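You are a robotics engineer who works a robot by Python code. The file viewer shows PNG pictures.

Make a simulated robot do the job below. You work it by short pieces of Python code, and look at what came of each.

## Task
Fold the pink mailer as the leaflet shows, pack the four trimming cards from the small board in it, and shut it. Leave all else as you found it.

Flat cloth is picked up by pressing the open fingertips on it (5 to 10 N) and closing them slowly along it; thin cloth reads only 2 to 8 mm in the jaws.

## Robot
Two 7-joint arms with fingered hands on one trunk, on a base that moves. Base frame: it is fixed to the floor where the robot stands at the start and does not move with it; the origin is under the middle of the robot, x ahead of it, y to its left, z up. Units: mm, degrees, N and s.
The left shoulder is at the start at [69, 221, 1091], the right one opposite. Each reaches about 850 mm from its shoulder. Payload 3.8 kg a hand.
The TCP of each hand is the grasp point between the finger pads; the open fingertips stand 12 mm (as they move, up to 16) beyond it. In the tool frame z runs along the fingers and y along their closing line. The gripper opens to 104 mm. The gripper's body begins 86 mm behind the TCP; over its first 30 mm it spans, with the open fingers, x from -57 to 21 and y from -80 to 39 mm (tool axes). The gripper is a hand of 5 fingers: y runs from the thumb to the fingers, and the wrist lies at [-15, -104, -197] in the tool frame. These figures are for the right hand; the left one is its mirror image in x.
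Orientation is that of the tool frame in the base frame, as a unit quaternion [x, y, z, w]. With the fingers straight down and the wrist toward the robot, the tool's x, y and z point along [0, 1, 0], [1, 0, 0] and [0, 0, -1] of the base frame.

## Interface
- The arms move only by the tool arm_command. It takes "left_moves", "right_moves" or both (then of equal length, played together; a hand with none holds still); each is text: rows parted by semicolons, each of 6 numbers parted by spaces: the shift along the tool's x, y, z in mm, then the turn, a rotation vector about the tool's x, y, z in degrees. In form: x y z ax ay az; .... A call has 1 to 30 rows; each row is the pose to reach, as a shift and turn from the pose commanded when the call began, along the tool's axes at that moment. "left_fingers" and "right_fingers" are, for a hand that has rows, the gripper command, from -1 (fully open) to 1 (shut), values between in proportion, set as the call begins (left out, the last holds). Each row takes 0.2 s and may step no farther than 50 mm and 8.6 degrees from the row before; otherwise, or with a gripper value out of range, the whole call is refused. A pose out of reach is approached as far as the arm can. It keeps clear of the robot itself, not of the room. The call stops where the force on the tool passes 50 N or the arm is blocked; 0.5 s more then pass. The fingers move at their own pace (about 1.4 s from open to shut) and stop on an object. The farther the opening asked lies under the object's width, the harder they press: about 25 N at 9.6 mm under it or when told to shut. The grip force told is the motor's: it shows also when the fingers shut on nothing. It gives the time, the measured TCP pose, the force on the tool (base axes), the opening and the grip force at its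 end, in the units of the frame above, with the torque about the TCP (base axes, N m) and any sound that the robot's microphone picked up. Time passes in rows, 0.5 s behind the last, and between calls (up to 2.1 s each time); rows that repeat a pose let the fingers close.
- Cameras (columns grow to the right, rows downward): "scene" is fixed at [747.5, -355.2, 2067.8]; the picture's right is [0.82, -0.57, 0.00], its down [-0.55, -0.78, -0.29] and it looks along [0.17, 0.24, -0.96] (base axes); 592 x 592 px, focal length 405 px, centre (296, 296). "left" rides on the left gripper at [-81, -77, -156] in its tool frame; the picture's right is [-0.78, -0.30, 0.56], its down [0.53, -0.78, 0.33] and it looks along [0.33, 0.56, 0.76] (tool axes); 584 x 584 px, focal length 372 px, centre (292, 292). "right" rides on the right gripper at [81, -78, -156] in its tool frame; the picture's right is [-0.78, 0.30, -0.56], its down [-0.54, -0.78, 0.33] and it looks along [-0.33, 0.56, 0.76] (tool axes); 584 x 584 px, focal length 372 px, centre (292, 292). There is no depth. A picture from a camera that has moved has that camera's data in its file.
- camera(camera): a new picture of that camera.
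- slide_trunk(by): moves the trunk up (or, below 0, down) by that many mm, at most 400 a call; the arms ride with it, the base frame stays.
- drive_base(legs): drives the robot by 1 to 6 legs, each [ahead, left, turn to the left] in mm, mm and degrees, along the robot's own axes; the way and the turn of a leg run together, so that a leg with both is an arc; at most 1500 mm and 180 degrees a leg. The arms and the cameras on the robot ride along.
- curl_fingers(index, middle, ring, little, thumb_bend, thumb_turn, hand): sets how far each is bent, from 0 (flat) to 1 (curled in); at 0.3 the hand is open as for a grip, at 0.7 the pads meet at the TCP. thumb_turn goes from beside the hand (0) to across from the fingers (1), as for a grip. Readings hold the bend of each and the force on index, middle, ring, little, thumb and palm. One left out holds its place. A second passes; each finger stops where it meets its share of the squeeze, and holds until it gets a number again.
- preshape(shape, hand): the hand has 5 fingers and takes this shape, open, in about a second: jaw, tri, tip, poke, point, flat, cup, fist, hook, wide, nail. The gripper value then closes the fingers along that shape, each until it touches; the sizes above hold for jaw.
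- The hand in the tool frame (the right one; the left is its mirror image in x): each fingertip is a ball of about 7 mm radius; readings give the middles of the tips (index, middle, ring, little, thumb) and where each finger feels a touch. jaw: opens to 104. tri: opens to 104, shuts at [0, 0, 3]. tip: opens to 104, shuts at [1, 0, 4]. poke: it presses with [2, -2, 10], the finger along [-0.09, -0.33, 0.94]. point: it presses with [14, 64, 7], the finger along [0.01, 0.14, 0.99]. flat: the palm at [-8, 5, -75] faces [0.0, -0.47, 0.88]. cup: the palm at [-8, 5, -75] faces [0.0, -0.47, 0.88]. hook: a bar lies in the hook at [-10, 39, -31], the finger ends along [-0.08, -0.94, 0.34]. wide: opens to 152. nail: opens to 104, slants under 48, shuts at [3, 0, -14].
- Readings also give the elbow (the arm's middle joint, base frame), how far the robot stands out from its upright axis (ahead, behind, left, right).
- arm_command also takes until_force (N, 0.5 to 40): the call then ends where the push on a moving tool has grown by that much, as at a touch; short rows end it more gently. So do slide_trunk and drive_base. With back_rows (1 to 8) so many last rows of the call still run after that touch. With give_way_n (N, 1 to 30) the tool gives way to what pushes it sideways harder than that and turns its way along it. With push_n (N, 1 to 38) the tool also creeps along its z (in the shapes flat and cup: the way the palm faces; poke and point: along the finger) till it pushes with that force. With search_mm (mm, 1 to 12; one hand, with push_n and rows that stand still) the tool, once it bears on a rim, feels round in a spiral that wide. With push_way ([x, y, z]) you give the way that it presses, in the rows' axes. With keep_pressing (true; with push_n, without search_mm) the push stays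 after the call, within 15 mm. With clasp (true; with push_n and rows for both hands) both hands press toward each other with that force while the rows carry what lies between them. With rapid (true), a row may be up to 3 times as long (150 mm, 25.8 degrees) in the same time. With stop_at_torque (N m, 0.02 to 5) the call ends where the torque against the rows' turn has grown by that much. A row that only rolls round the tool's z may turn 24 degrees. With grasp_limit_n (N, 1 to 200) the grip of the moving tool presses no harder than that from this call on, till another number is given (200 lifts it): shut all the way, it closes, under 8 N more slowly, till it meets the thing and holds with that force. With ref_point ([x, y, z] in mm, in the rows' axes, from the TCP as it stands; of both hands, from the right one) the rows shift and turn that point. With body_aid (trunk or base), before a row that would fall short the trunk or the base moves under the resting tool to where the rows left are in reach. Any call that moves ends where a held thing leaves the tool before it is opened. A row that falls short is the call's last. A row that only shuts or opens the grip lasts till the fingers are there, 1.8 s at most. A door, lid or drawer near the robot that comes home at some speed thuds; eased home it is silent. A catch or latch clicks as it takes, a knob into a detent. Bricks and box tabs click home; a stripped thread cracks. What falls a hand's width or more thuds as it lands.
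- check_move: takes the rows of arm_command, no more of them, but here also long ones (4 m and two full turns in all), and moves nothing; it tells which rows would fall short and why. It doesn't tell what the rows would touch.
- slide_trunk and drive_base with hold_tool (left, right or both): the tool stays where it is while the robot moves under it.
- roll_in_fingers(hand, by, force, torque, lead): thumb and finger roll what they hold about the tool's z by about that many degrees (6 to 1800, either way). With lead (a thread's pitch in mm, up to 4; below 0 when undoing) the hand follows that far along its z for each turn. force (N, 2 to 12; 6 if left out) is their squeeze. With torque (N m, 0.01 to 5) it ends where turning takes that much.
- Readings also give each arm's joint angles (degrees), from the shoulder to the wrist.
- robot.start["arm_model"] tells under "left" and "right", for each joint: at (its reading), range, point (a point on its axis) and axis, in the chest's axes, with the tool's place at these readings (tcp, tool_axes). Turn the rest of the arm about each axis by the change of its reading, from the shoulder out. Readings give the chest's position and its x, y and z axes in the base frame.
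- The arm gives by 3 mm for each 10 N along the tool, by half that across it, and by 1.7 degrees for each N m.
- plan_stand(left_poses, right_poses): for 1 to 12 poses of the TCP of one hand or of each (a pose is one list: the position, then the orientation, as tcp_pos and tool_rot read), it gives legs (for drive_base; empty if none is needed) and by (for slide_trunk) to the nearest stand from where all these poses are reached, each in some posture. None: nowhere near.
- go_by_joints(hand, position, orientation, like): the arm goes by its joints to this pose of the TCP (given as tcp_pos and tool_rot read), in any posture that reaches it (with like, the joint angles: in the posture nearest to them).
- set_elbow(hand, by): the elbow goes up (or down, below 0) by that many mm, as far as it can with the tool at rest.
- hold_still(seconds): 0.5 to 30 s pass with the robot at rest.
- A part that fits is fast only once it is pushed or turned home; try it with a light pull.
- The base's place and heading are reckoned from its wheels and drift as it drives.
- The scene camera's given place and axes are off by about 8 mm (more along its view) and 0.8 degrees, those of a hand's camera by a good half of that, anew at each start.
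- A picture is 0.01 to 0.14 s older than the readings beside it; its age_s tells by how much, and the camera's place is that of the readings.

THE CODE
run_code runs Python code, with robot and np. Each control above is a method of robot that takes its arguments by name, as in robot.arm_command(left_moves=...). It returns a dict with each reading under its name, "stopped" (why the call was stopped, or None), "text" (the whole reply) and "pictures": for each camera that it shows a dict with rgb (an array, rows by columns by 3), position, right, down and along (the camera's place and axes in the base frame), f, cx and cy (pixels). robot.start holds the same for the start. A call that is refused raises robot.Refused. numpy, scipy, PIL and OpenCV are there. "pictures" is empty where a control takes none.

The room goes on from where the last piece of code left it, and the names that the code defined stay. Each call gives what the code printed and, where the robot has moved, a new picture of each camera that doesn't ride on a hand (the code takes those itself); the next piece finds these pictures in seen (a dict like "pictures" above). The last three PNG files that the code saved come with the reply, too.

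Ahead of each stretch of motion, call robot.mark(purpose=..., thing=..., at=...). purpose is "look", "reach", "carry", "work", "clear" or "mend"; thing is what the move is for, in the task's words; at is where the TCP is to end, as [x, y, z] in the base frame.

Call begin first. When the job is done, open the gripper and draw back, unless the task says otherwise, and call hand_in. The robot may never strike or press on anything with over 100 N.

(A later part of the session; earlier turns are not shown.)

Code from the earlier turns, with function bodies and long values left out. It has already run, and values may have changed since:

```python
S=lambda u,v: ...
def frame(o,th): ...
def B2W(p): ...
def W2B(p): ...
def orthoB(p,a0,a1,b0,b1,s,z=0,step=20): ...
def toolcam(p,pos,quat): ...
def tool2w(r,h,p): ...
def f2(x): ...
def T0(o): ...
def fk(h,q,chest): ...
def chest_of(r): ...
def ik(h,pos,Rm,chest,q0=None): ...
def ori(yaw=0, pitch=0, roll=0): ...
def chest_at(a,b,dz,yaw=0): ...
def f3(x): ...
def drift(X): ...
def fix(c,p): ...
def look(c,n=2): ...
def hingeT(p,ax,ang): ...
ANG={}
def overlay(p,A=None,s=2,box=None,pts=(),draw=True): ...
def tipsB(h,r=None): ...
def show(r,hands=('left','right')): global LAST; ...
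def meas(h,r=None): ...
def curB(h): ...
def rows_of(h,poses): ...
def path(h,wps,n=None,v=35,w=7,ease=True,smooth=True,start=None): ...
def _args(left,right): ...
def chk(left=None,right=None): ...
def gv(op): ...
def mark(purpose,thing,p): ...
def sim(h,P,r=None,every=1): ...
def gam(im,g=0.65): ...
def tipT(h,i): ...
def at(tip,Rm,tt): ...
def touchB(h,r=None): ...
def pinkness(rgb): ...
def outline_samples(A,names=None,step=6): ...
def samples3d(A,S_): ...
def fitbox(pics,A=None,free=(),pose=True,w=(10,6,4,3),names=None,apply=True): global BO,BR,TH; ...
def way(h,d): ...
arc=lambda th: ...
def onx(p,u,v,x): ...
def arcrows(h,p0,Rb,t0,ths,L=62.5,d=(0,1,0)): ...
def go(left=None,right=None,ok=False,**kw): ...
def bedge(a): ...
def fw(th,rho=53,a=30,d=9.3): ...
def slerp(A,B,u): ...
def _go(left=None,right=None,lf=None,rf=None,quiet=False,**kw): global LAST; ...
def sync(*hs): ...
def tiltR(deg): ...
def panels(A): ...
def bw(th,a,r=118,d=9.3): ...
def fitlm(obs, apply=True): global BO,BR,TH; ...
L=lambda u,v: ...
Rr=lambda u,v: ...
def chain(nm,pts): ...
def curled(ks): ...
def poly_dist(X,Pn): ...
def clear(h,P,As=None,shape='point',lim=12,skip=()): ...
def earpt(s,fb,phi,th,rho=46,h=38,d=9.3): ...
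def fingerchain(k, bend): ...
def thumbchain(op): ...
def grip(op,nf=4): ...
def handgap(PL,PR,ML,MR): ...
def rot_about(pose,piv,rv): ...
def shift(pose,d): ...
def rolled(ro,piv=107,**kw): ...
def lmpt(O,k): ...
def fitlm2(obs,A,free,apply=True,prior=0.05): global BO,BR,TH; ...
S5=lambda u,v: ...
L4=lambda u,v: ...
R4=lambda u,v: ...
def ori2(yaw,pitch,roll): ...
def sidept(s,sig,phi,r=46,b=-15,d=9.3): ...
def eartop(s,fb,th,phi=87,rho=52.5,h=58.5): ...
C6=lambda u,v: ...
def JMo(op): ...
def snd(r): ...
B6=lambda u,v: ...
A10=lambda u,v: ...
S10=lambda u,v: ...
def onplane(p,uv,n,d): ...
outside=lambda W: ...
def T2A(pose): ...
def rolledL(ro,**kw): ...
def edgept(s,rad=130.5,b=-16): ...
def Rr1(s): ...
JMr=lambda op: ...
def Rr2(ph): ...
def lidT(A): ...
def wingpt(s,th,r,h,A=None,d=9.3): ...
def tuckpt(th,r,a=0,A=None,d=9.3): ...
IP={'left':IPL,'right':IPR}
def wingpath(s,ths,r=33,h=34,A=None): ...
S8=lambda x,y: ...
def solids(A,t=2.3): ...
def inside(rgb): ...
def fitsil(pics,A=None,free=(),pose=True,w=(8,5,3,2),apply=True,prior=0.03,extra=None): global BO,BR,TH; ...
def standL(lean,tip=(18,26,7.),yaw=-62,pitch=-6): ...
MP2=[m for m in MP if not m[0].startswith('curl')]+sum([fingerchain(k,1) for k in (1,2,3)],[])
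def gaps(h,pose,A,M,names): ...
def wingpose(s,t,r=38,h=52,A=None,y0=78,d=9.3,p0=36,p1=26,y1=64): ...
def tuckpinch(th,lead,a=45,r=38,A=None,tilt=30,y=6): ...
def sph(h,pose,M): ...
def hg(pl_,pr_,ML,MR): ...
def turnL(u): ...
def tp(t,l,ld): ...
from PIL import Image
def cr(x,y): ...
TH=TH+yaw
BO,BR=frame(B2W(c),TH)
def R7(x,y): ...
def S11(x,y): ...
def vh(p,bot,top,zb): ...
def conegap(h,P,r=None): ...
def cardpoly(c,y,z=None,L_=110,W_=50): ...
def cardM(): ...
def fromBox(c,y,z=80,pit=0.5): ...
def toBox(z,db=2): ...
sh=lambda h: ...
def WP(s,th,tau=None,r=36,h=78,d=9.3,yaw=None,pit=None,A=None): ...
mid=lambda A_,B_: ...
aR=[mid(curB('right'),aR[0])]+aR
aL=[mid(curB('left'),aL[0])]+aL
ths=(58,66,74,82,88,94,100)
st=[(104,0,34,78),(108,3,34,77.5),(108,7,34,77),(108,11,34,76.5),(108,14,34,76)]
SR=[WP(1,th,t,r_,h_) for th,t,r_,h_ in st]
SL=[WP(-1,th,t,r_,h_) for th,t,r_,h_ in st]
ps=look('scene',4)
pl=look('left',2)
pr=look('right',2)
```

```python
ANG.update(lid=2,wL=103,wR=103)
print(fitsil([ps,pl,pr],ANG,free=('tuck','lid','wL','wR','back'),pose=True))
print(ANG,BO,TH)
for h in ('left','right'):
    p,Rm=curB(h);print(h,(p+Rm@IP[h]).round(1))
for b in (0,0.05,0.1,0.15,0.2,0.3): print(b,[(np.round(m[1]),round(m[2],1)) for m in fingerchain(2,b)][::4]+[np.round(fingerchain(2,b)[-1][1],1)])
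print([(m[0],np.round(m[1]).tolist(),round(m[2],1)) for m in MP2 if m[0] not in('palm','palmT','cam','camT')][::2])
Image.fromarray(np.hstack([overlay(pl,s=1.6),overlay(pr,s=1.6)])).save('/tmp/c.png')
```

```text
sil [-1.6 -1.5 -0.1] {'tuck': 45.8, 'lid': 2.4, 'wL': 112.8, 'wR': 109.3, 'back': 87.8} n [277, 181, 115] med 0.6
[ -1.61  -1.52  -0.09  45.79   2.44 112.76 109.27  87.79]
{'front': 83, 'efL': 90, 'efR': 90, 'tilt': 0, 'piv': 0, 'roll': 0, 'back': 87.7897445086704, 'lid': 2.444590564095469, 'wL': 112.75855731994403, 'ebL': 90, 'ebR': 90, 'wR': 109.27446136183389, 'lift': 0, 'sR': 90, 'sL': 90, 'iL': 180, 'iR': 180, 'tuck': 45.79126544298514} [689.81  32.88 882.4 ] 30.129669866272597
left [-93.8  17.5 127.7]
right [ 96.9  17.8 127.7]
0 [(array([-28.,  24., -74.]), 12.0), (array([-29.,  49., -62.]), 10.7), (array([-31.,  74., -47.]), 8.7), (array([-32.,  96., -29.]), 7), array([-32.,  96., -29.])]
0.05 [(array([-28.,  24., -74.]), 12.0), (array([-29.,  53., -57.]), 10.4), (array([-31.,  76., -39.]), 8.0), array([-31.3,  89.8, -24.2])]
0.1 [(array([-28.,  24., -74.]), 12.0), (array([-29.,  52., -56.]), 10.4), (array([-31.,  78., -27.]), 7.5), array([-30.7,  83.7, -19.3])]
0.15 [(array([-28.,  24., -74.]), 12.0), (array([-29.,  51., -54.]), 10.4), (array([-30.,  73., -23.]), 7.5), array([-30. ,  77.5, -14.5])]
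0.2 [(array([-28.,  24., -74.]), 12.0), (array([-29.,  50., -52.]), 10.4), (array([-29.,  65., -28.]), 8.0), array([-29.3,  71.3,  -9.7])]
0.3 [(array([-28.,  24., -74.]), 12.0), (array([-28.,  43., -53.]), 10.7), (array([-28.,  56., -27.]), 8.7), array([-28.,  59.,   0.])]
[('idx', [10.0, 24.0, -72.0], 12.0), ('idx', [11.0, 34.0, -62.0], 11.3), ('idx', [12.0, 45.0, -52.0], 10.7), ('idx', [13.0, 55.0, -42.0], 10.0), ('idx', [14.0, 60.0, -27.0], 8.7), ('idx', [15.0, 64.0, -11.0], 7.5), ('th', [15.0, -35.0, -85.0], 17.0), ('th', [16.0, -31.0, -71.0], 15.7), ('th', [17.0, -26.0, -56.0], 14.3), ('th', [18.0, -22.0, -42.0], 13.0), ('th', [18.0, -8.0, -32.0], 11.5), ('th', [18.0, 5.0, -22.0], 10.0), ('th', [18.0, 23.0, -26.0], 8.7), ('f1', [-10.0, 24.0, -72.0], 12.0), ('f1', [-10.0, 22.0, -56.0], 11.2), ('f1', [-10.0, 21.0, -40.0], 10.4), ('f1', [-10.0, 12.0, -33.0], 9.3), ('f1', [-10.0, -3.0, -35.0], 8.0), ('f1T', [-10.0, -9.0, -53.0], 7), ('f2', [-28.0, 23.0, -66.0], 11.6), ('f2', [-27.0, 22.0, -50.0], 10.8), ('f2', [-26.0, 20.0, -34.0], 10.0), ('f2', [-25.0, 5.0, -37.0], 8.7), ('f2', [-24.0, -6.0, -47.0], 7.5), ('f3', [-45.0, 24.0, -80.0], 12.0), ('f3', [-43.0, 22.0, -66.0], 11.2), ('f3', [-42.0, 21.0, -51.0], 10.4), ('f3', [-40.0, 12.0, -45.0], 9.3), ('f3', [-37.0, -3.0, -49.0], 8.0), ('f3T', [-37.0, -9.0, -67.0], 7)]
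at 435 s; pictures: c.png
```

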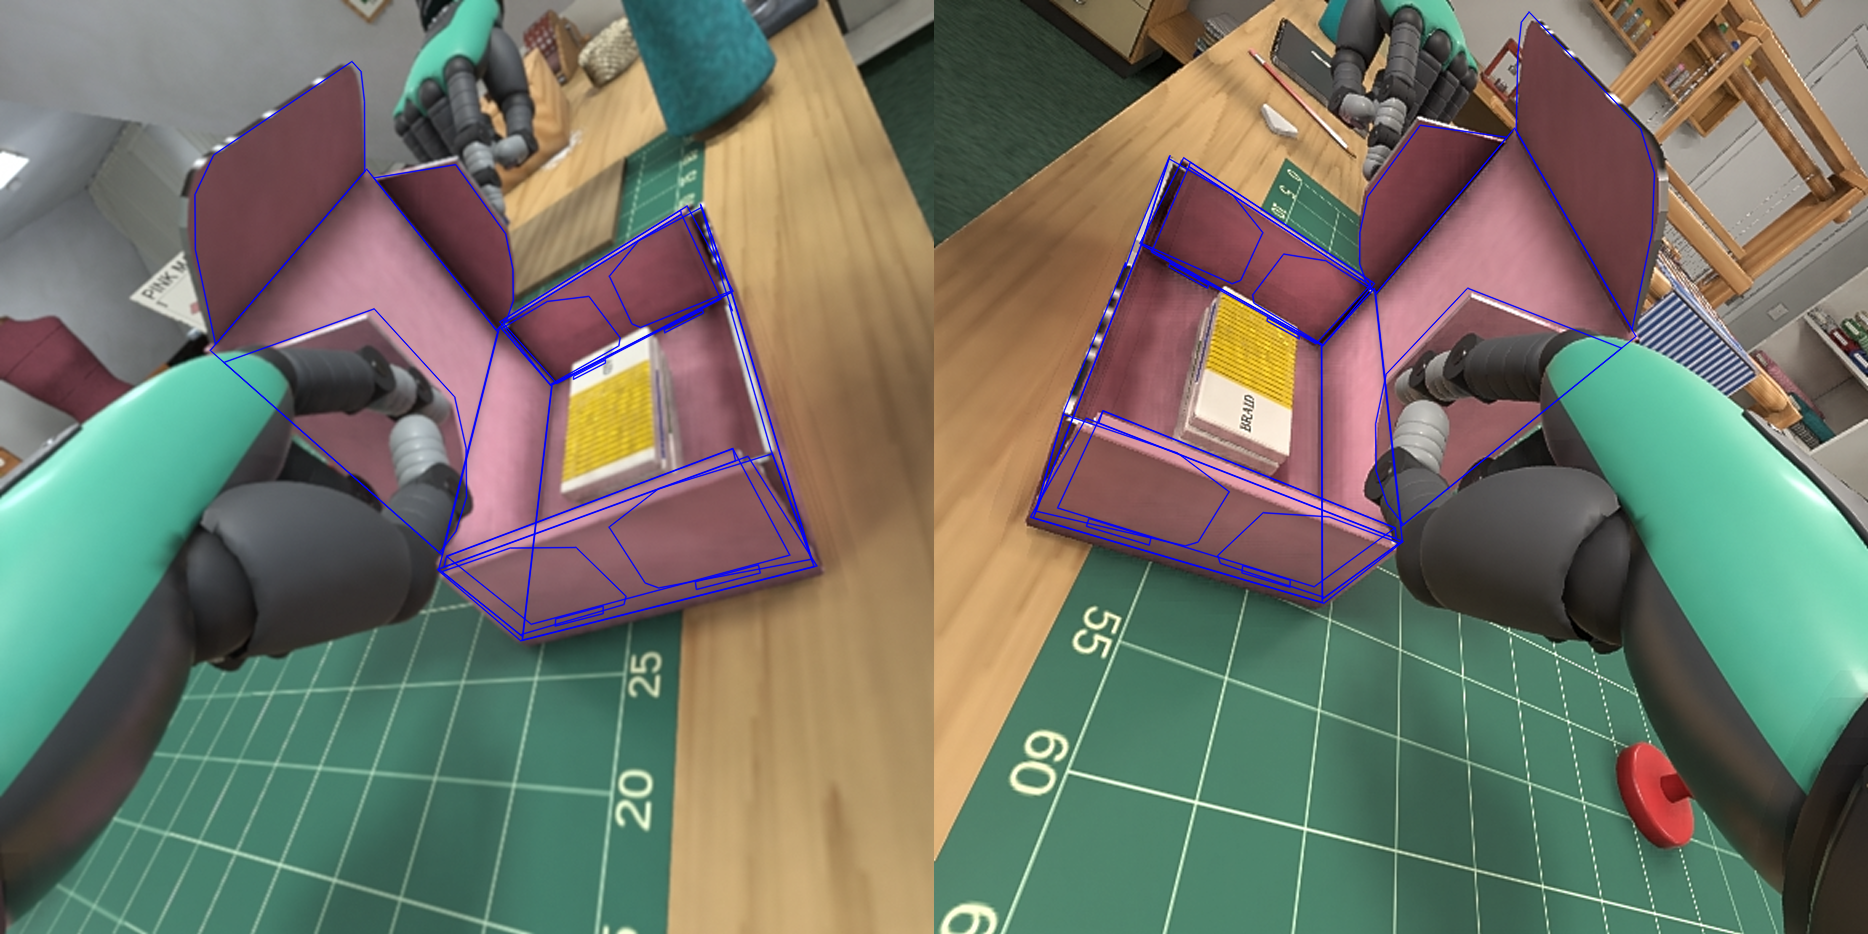

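```python
ANG.update(wL=60,wR=55,lid=2,back=88)
MR2=[m for m in MP2 if not m[0].startswith('f2')]+fingerchain(2,0)
RT={'right':np.array([-32,96,-29.]),'left':np.array([32,96,-29.])}
def WQ(s,th,r=38,h=82,d=9.3,yaw=92,pit=20): return WP(s,th,0,r,h,d,s*yaw,pit)
HH=np.array([0,67+62.5*np.cos(np.radians(ANG['back'])),62.5])
def roll(P,t,dh=0): return rot_about(shift(P,(0,0,dh)),HH,(t,0,0))
back=lambda s:[WP(s,92,0,47,68,9.3,s*79,20 if s>0 else 23),WP(s,76,0,44,73,9.3,s*84,20 if s>0 else 22),WP(s,60,0,40,79,10.5,s*89,20),WQ(s,50,38,82,12)]
BRr,BLl=back(1),back(-1)
sw=lambda s:[WQ(s,th,r_) for th,r_ in ((62,37),(74,36.5),(86,36),(98,35.5))]
ar=lambda s:[roll(WQ(s,98,38),t,-min(t,15)*0.7) for t in (3,8,14,20,27,34,41,48)]
for s,h in ((1,'right'),(-1,'left')):
    P=back(s)+sw(s)+ar(s);sim(h,P,every=3)
    print([ (p+Rm@RT[h]).round().tolist() for p,Rm in P[3:9]])
    As=[dict(ANG,wL=w,wR=w) for w in (57,62,74,86,98)]+[dict(ANG,wL=98,wR=98,lid=2+t) for t in (3,8,14,20,27,34,41,48)]
    clear(h,P[3:],As,MR2,lim=10)
conegap('right',back(1)+sw(1)+ar(1));chk(left=back(-1)+sw(-1)+ar(-1),right=back(1)+sw(1)+ar(1))
```

```text
1 [166.  25. 109.] 0.0 [ 29.  72. -34. 100. 125. -58. -71.] elbow [ 448. -299.  288.] d 444
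4 [189.  64. 123.] 0.0 [ 45.  58. -38.  78. 122. -82. -80.] elbow [ 408. -240.  264.] d 520
7 [167.  50. 123.] 0.0 [ 43.  59. -38.  84. 122. -78. -77.] elbow [ 413. -248.  263.] d 500
10 [160.  39. 114.] 0.0 [ 35.  64. -35.  93. 122. -69. -83.] elbow [ 429. -273.  268.] d 469
13 [160.  27.  97.] 0.0 [  17.   75.  -28.  106.  129.  -49. -104.] elbow [ 456. -320.  294.] d 420
16 [160.  17.  79.] 0.0 [ -13.   79.   -9.  114.  144.  -31. -141.] elbow [ 467. -355.  306.] d 388
[[108.0, 94.0, 183.0], [100.0, 87.0, 183.0], [93.0, 82.0, 183.0], [86.0, 80.0, 183.0], [79.0, 78.0, 183.0], [78.0, 70.0, 181.0]]
1 [189.  64. 123.] low th 135 ['wR:idxT 6']
2 [181.  57. 123.] low th 135 ['lid:f2T 10', 'wR:idxT -1']
3 [175.  53. 123.] low th 135 ['lid:f2T 5', 'tuck:f2T 8', 'wR:idxT -1']
4 [167.  50. 123.] low th 135 ['lid:f2 2', 'tuck:f2 4', 'wR:idxT -1']
5 [160.  49. 123.] low th 135 ['lid:f2 1', 'tuck:f2 2', 'wR:idxT -1']
6 [160.  44. 120.] low th 131 ['lid:f2 -1', 'tuck:f2 1', 'wR:f2 -1']
7 [160.  39. 114.] low th 123 ['lid:f2 -1', 'tuck:f2 2', 'wR:f2 -1']
8 [160.  35. 106.] low th 114 ['lid:f2 -1', 'tuck:f2 5', 'wR:f2 -1']
9 [160.  31. 102.] low th 107 ['lid:f2 -1', 'tuck:f2 6', 'wR:f2 -1']
10 [160.  27.  97.] low th 99 ['lid:f2 -1', 'tuck:f2 6', 'wR:f2 -1']
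11 [160.  23.  91.] low th 90 ['lid:f2 -1', 'tuck:f2 6', 'wR:f2 -1']
12 [160.  20.  85.] low th 81 ['lid:f2 -1', 'tuck:f2 6', 'wR:f2 -1']
13 [160.  17.  79.] low th 71 ['lid:f2 -1', 'tuck:f2 6', 'wR:f2 -1']
1 [-164.   25.  106.] 0.0 [ 39.  41. -37.  93. 103. -67. -61.] elbow [-448. -300.  201.] d 471
4 [-189.   64.  123.] 0.0 [ 55.  31. -40.  69. 105. -86. -75.] elbow [-412. -236.  231.] d 544
7 [-167.   50.  123.] 0.0 [ 52.  32. -41.  76. 105. -83. -71.] elbow [-415. -244.  223.] d 527
10 [-160.   39.  114.] 0.0 [ 46.  36. -39.  85. 103. -76. -74.] elbow [-429. -268.  210.] d 496
13 [-160.   27.   97.] 0.0 [ 33.  42. -35. 100.  98. -62. -87.] elbow [-453. -322.  191.] d 443
16 [-160.   17.   79.] 0.0 [  18.   46.  -29.  109.   97.  -47. -108.] elbow [-462. -379.  173.] d 407
[[-108.0, 94.0, 183.0], [-100.0, 87.0, 183.0], [-93.0, 82.0, 183.0], [-86.0, 80.0, 183.0], [-79.0, 78.0, 183.0], [-78.0, 70.0, 181.0]]
1 [-189.   64.  123.] low th 135 ['wL:idxT 6']
2 [-181.   57.  123.] low th 135 ['lid:f2T 10', 'wL:idxT -1']
3 [-175.   53.  123.] low th 135 ['lid:f2T 5', 'tuck:f2T 8', 'wL:idxT -1']
4 [-167.   50.  123.] low th 135 ['lid:f2 2', 'tuck:f2 4', 'wL:idxT -1']
5 [-160.   49.  123.] low th 135 ['lid:f2 1', 'tuck:f2 2', 'wL:idxT -1']
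6 [-160.   44.  120.] low th 131 ['lid:f2 -1', 'tuck:f2 1', 'wL:f2 -1']
7 [-160.   39.  114.] low th 123 ['lid:f2 -1', 'tuck:f2 2', 'wL:f2 -1']
8 [-160.   35.  106.] low th 114 ['lid:f2 -1', 'tuck:f2 5', 'wL:f2 -1']
9 [-160.   31.  102.] low th 107 ['lid:f2 -1', 'tuck:f2 6', 'wL:f2 -1']
10 [-160.   27.   97.] low th 99 ['lid:f2 -1', 'tuck:f2 6', 'wL:f2 -1']
11 [-160.   23.   91.] low th 90 ['lid:f2 -1', 'tuck:f2 6', 'wL:f2 -1']
12 [-160.   20.   85.] low th 81 ['lid:f2 -1', 'tuck:f2 6', 'wL:f2 -1']
13 [-160.   17.   79.] low th 71 ['lid:f2 -1', 'tuck:f2 6', 'wL:f2 -1']
cone gap [86, 83, 79, 78, 78, 79, 79, 79, 80, 81, 80, 80, 67, 57, 45, 32]
check: every row is in reach
left fingertips at the last pose, as now bent (base frame): [[631.0, 114.0, 964.0], [585.0, 186.0, 1004.0], [590.0, 193.0, 1017.0], [593.0, 197.0, 1029.0], [600.0, 143.0, 971.0]]
right fingertips at the last pose, as now bent (base frame): [[731.0, -57.0, 965.0], [772.0, -134.0, 1005.0], [780.0, -134.0, 1019.0], [785.0, -131.0, 1030.0], [742.0, -99.0, 973.0]]
at 435 s; pictures: scene
```

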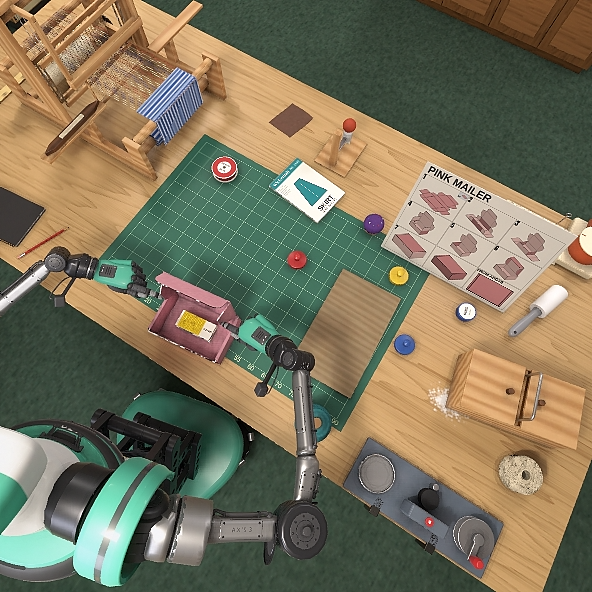

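```python
def WQ(s,th,r=38,h=82,d=9.3,yaw=95,pit=20): return WP(s,th,0,r,h,d,s*yaw,pit)
back=lambda s:[WP(s,93,0,47,68,9.3,s*79,20 if s>0 else 23),WP(s,77,0,44,73,9.3,s*85,20 if s>0 else 22),WP(s,61,0,40,79,10.5,s*91,20),WQ(s,50,38,82,12)]
t=chk(left=back(-1),right=back(1));assert 'every row' in t
mark('mend','lid wings of the pink mailer',back(1)[-1][0])
r=go(left=back(-1),right=back(1))
r=show(robot.curl_fingers(ring=0,hand='right'),())
r=show(robot.curl_fingers(ring=0,hand='left'),())
for h in ('left','right'): print(r[h+'_fingertips'],r[h+'_bend'])
ps=look('scene',4);pl=look('left',2);pr=look('right',2)
Image.fromarray(overlay(ps,s=8,box=(110,230,300,390))).save('/tmp/a.png')
Image.fromarray(np.hstack([overlay(pl,s=1.6),overlay(pr,s=1.6)])).save('/tmp/c.png')
```

```text
check: every row is in reach
left fingertips at the last pose, as now bent (base frame): [[667.0, 168.0, 1027.0], [652.0, 257.0, 1056.0], [664.0, 267.0, 1060.0], [674.0, 274.0, 1064.0], [646.0, 203.0, 1041.0]]
right fingertips at the last pose, as now bent (base frame): [[797.0, -54.0, 1028.0], [867.0, -111.0, 1057.0], [882.0, -106.0, 1062.0], [892.0, -100.0, 1065.0], [817.0, -89.0, 1042.0]]
t 436.6 stopped: None
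  > left joints allow a turn about the tool's z of: [50.0, -250.0]
  > right joints allow a turn about the tool's z of: [240.0, -100.0]
 left: tcp [-186.5   67.6  122.5] ypr [-95.4  19.9  -0. ] F [0.  0.2 0.4] open 0.2 ff [0.0, 0.0, 0.0, 0.1, 0.0, 0.0] elbow [-403. -226.  236.] q [ 57.  29. -41.  65. 105. -89. -78.]
 right: tcp [189.4  67.6 124.1] ypr [94.9 19.9 -0. ] F [-0.  -1.   0.9] open 0.1 ff [0.0, 0.1, 0.0, 0.0, 0.0, 0.0] elbow [ 396. -228.  260.] q [ 47.  55. -38.  74. 120. -86. -82.]
t 437.9 stopped: None
  > left_mean force: [-0.18, 0.07, 0.09]
  > right_mean force: [-0.09, -0.03, 0.05]
t 439.2 stopped: None
  > left_mean force: [0.04, -0.05, 0.14]
  > right_mean force: [0.05, 0.11, -0.08]
[[-13.9, 63.6, -0.6], [9.9, -7.0, -56.8], [27.0, -2.2, -31.7], [35.4, -10.7, -67.9], [-18.3, 31.1, -27.0]] [0.28, 1.0, 0.82, 1.0, 0.99, 0.87]
[[14.4, 62.2, -0.8], [-10.2, -7.1, -56.8], [-28.0, 38.7, -10.3], [-37.2, -10.3, -66.6], [17.6, 31.1, -26.6]] [0.29, 1.0, 0.48, 1.0, 0.98, 0.87]
at 439 s; pictures: scene, a.png, c.png
```

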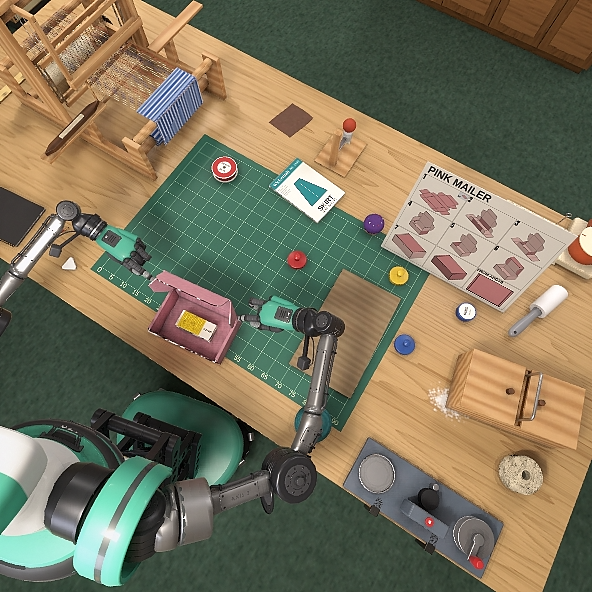

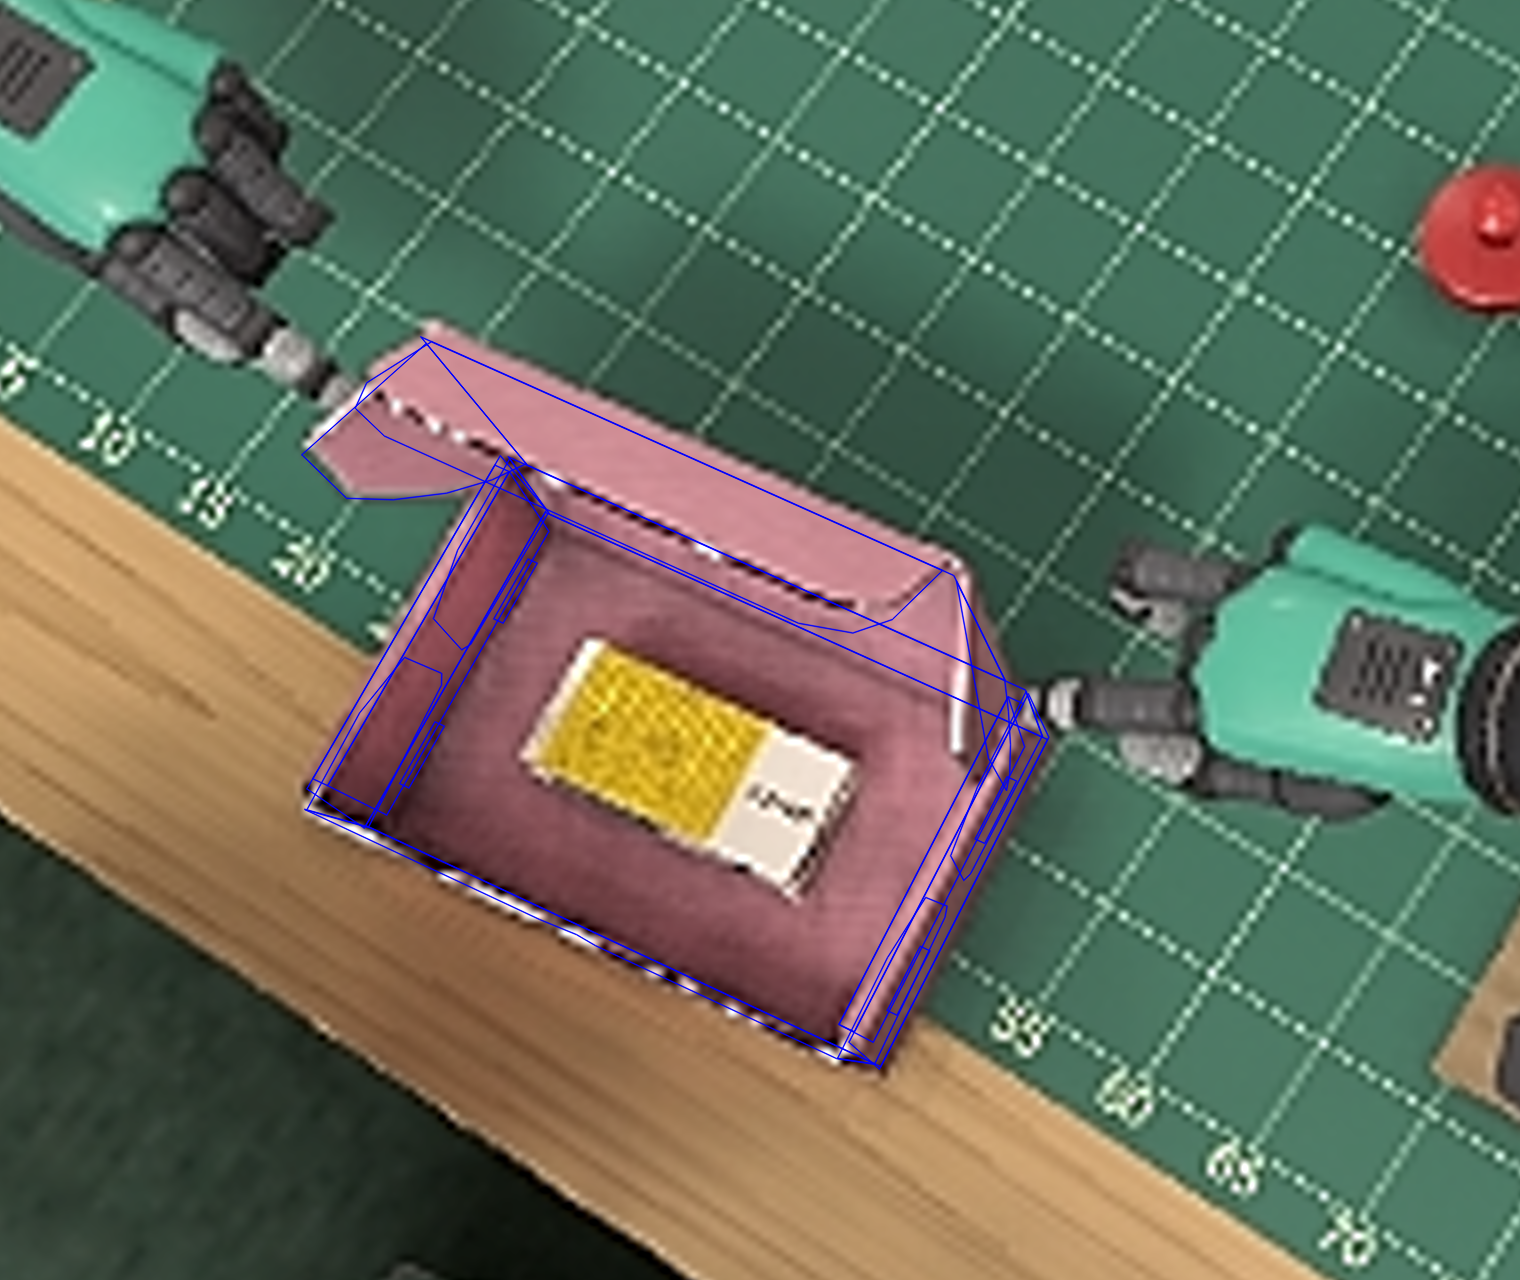

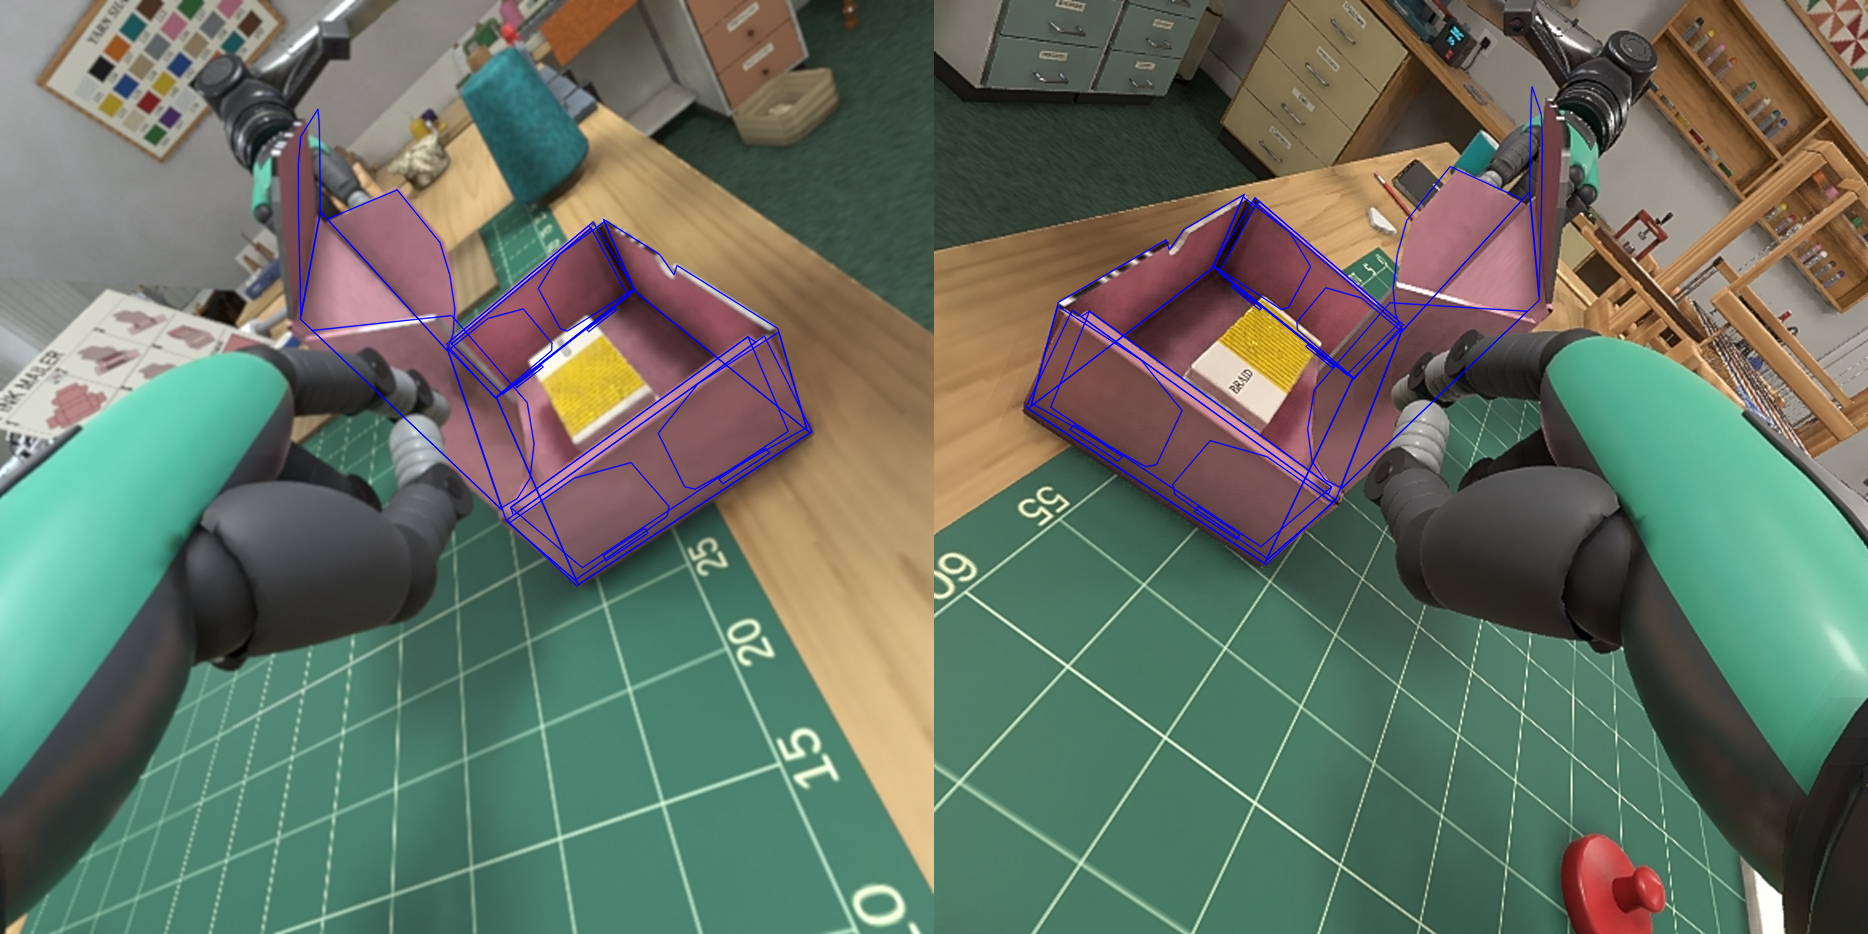

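```python
r=show(robot.hold_still(seconds=3),())
for h in ('left','right'): print(r[h+'_fingertips'],r[h+'_bend'])
ps=look('scene',4);pl=look('left',2);pr=look('right',2)
ANG.update(lid=0,wL=60,wR=65)
print(fitsil([ps,pl,pr],ANG,free=('tuck','lid','wL','wR','back'),pose=True))
print(ANG,BO,TH)
for h in ('left','right'):
    p,Rm=curB(h);T=np.array(r[h+'_fingertips']);print(h,(p+Rm@T[0]).round(1),(p+Rm@T[2]).round(1))
Image.fromarray(overlay(ps,s=8,box=(110,230,300,390))).save('/tmp/a.png')
Image.fromarray(np.hstack([overlay(pl,s=1.6),overlay(pr,s=1.6)])).save('/tmp/c.png')
```

```text
t 442.2 stopped: None
  > left_mean force: [0.04, 0.19, 0.05]
  > right_mean force: [-0.23, 0.01, 0.04]
[[-13.9, 63.6, -0.6], [9.9, -7.0, -56.8], [31.0, 79.2, -12.5], [35.4, -10.7, -67.9], [-18.3, 31.1, -27.0]] [0.28, 1.0, 0.16, 1.0, 0.99, 0.87]
[[14.4, 62.2, -0.8], [-10.2, -7.1, -56.8], [-32.8, 98.6, -23.4], [-37.2, -10.3, -66.6], [17.6, 31.1, -26.6]] [0.29, 1.0, 0.0, 1.0, 0.98, 0.87]
sil [0.5 2.8 0.2] {'tuck': 44.6, 'lid': -2.0, 'wL': 54.1, 'wR': 63.8, 'back': 90.6} n [309, 234, 170] med 0.59
[ 0.49  2.81  0.18 44.57 -2.05 54.12 63.78 90.63]
{'front': 83, 'efL': 90, 'efR': 90, 'tilt': 0, 'piv': 0, 'roll': 0, 'back': 90.63137967756987, 'lid': -2.0487735415685564, 'wL': 54.12328496557899, 'ebL': 90, 'ebR': 90, 'wR': 63.78301903920342, 'lift': 0, 'sR': 90, 'sL': 90, 'iL': 180, 'iR': 180, 'tuck': 44.56594530145131} [692.49  33.86 882.4 ] 30.308138573361756
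left [-130.6   46.   145.2] [-116.    89.7  161.7]
right [131.3  44.8 144.9] [100.9  89.6 178.6]
at 442 s; pictures: scene, a.png, c.png
```

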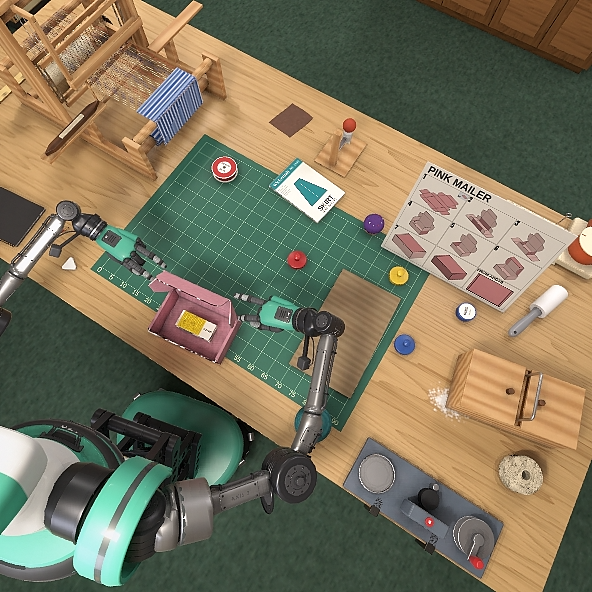

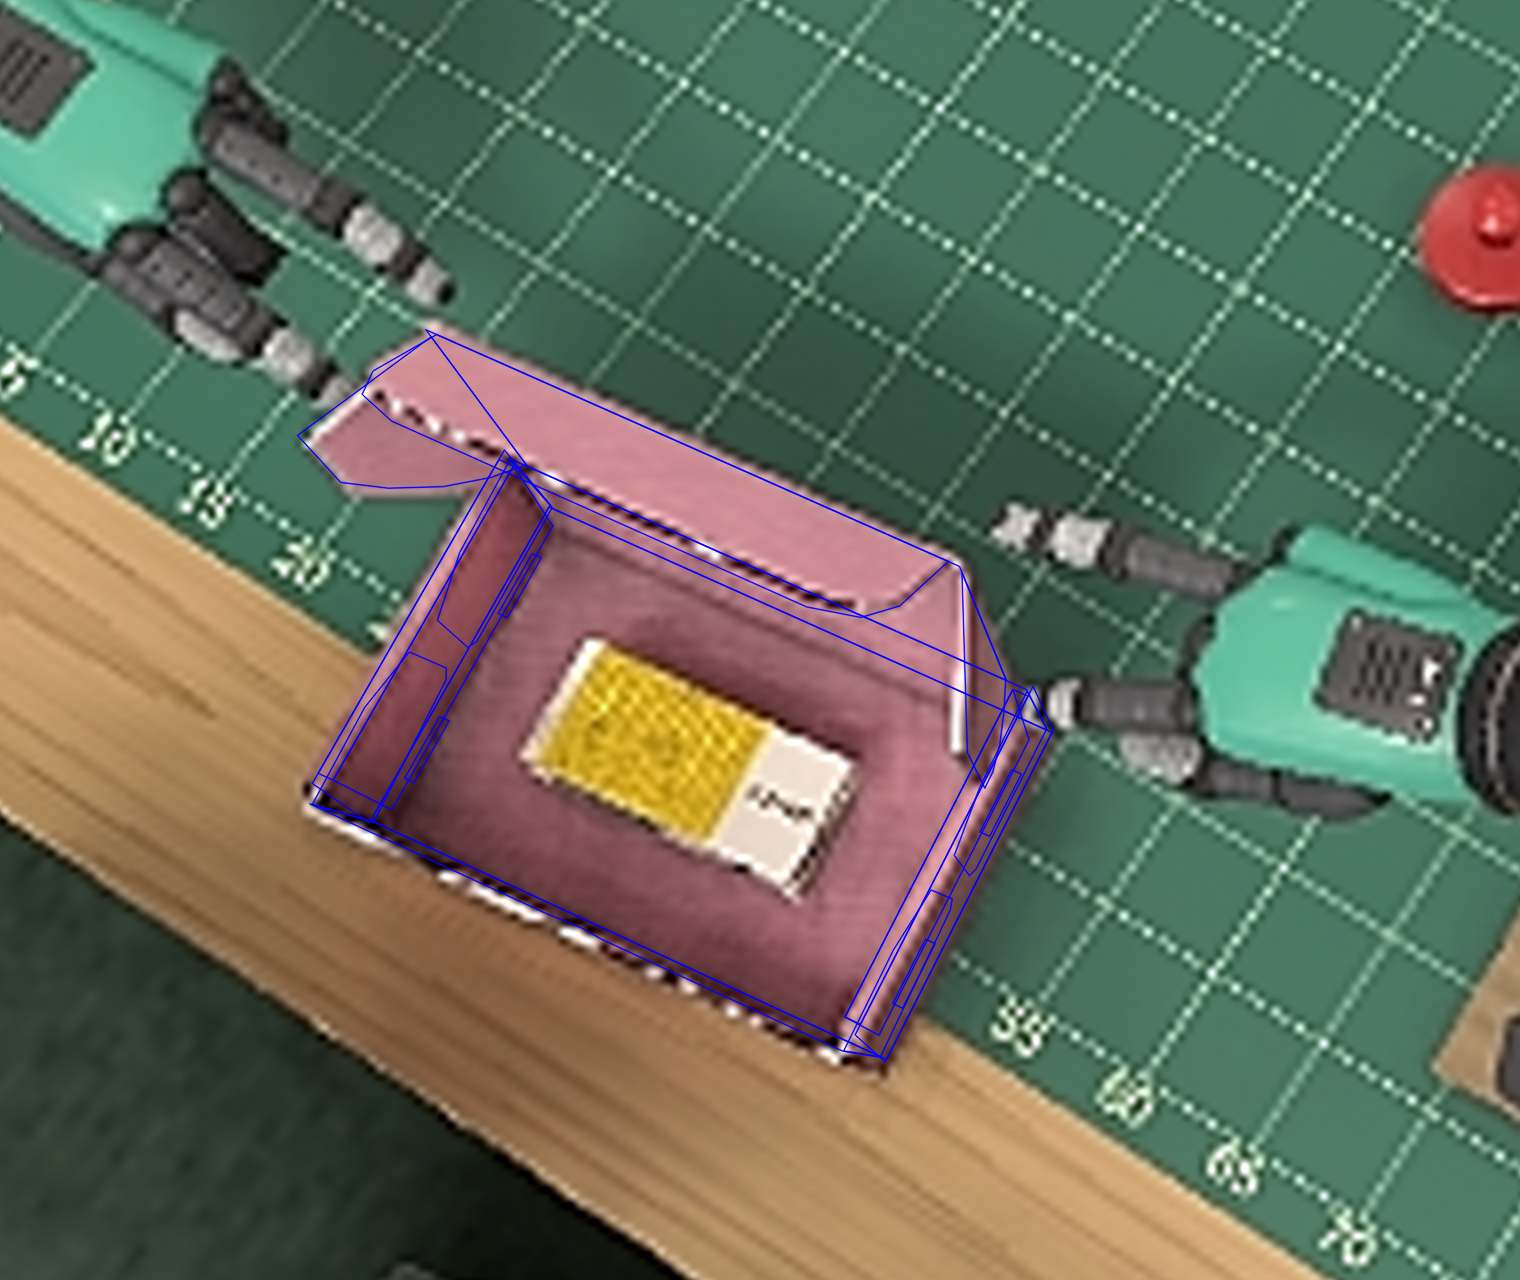

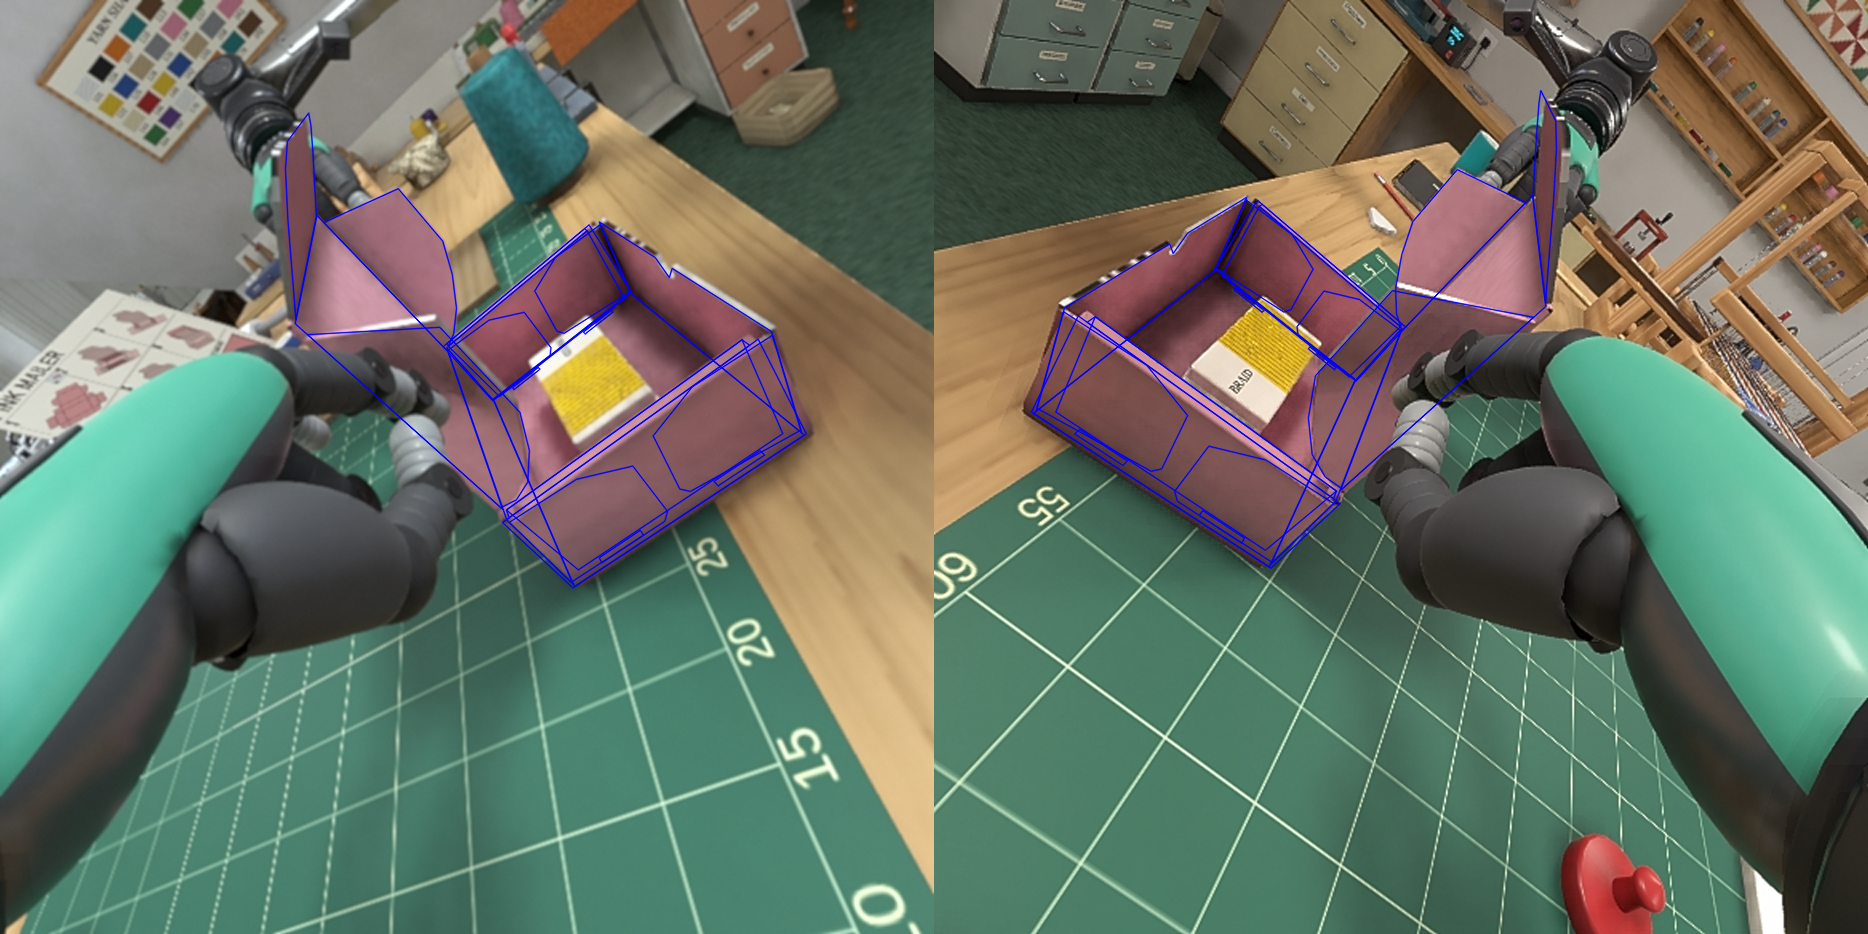

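```python
TH=30.13;BO,BR=frame([690.3,33.1,882.4],TH)
ANG.update(back=88,lid=0.5,wL=58,wR=66,tuck=45)
HH=np.array([0,67+62.5*np.cos(np.radians(88)),62.5])
def WQ(s,th,r=38,h=84,d=9.3,yaw=95,pit=20): return WP(s,th,-1.5,r,h,d,s*yaw,pit)
RT={'right':np.array([-32.8,98.6,-23.4]),'left':np.array([32.8,98.6,-23.4])}
sw=lambda s:[WQ(s,th,r_) for th,r_ in ((57,35),(68,33),(79,31.5),(90,30.5),(99,30))]
ar=lambda s,ts:[roll(WQ(s,99,33),t,-min(t,15)*0.7) for t in ts]
print([(p+Rm@RT['right']).round().tolist() for p,Rm in sw(1)+ar(1,(2,5,9,14))])
mark('work','lid of the pink mailer',ar(1,(48,))[0][0])
r=go(left=sw(-1)+ar(-1,(2,5,9,14)),right=sw(1)+ar(1,(2,5,9,14)),until_force=8)
for h in ('left','right'): print(r[h+'_fingertips'])
ps=look('scene',4);pl=look('left',2);pr=look('right',2)
ANG.update(wL=99,wR=99,lid=14.5)
Image.fromarray(overlay(ps,s=8,box=(110,230,300,390))).save('/tmp/a.png')
Image.fromarray(np.hstack([overlay(pl,s=1.6),overlay(pr,s=1.6)])).save('/tmp/c.png')
```

```text
[[94.0, 92.0, 181.0], [89.0, 89.0, 181.0], [83.0, 87.0, 181.0], [77.0, 86.0, 181.0], [72.0, 85.0, 181.0], [72.0, 78.0, 180.0], [72.0, 72.0, 179.0], [72.0, 64.0, 176.0], [72.0, 55.0, 172.0]]
t 444.8 stopped: None
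  > left joints allow a turn about the tool's z of: [110.0, -170.0]
  > right joints allow a turn about the tool's z of: [50.0, -110.0]
  > left_touch: [[-10.0, 69.0, 6.4], -, [25.7, 83.5, -38.3], -, -]
  > right_touch: [[11.1, 69.4, 6.1], -, [-24.4, 82.9, -40.8], -, -]
 left: tcp [-158.2   43.   110.4] ypr [-99.8  18.   14.4] F [-1.6  0.2  0.9] open 26.7 ff [1.2, 0.0, 0.8, 0.0, 0.0, 0.0] elbow [-425. -270.  208.] q [ 46.  36. -39.  86. 102. -76. -80.]
 right: tcp [160.   45.1 111.9] ypr [100.   18.2 -14.5] F [ 1.4 -0.2  0.9] open 26.3 ff [1.2, 0.0, 0.7, 0.0, 0.0, 0.0] elbow [ 423. -278.  260.] q [ 34.  63. -32.  93. 120. -70. -88.]
[[-14.1, 61.8, 0.2], [9.9, -7.0, -56.8], [31.6, 97.3, -23.2], [35.4, -10.7, -67.9], [-18.3, 31.1, -27.0]]
[[13.4, 61.1, 0.2], [-10.2, -7.1, -56.8], [-32.8, 98.6, -23.4], [-37.2, -10.3, -66.6], [17.6, 31.1, -26.6]]
at 445 s; pictures: scene, a.png, c.png
```

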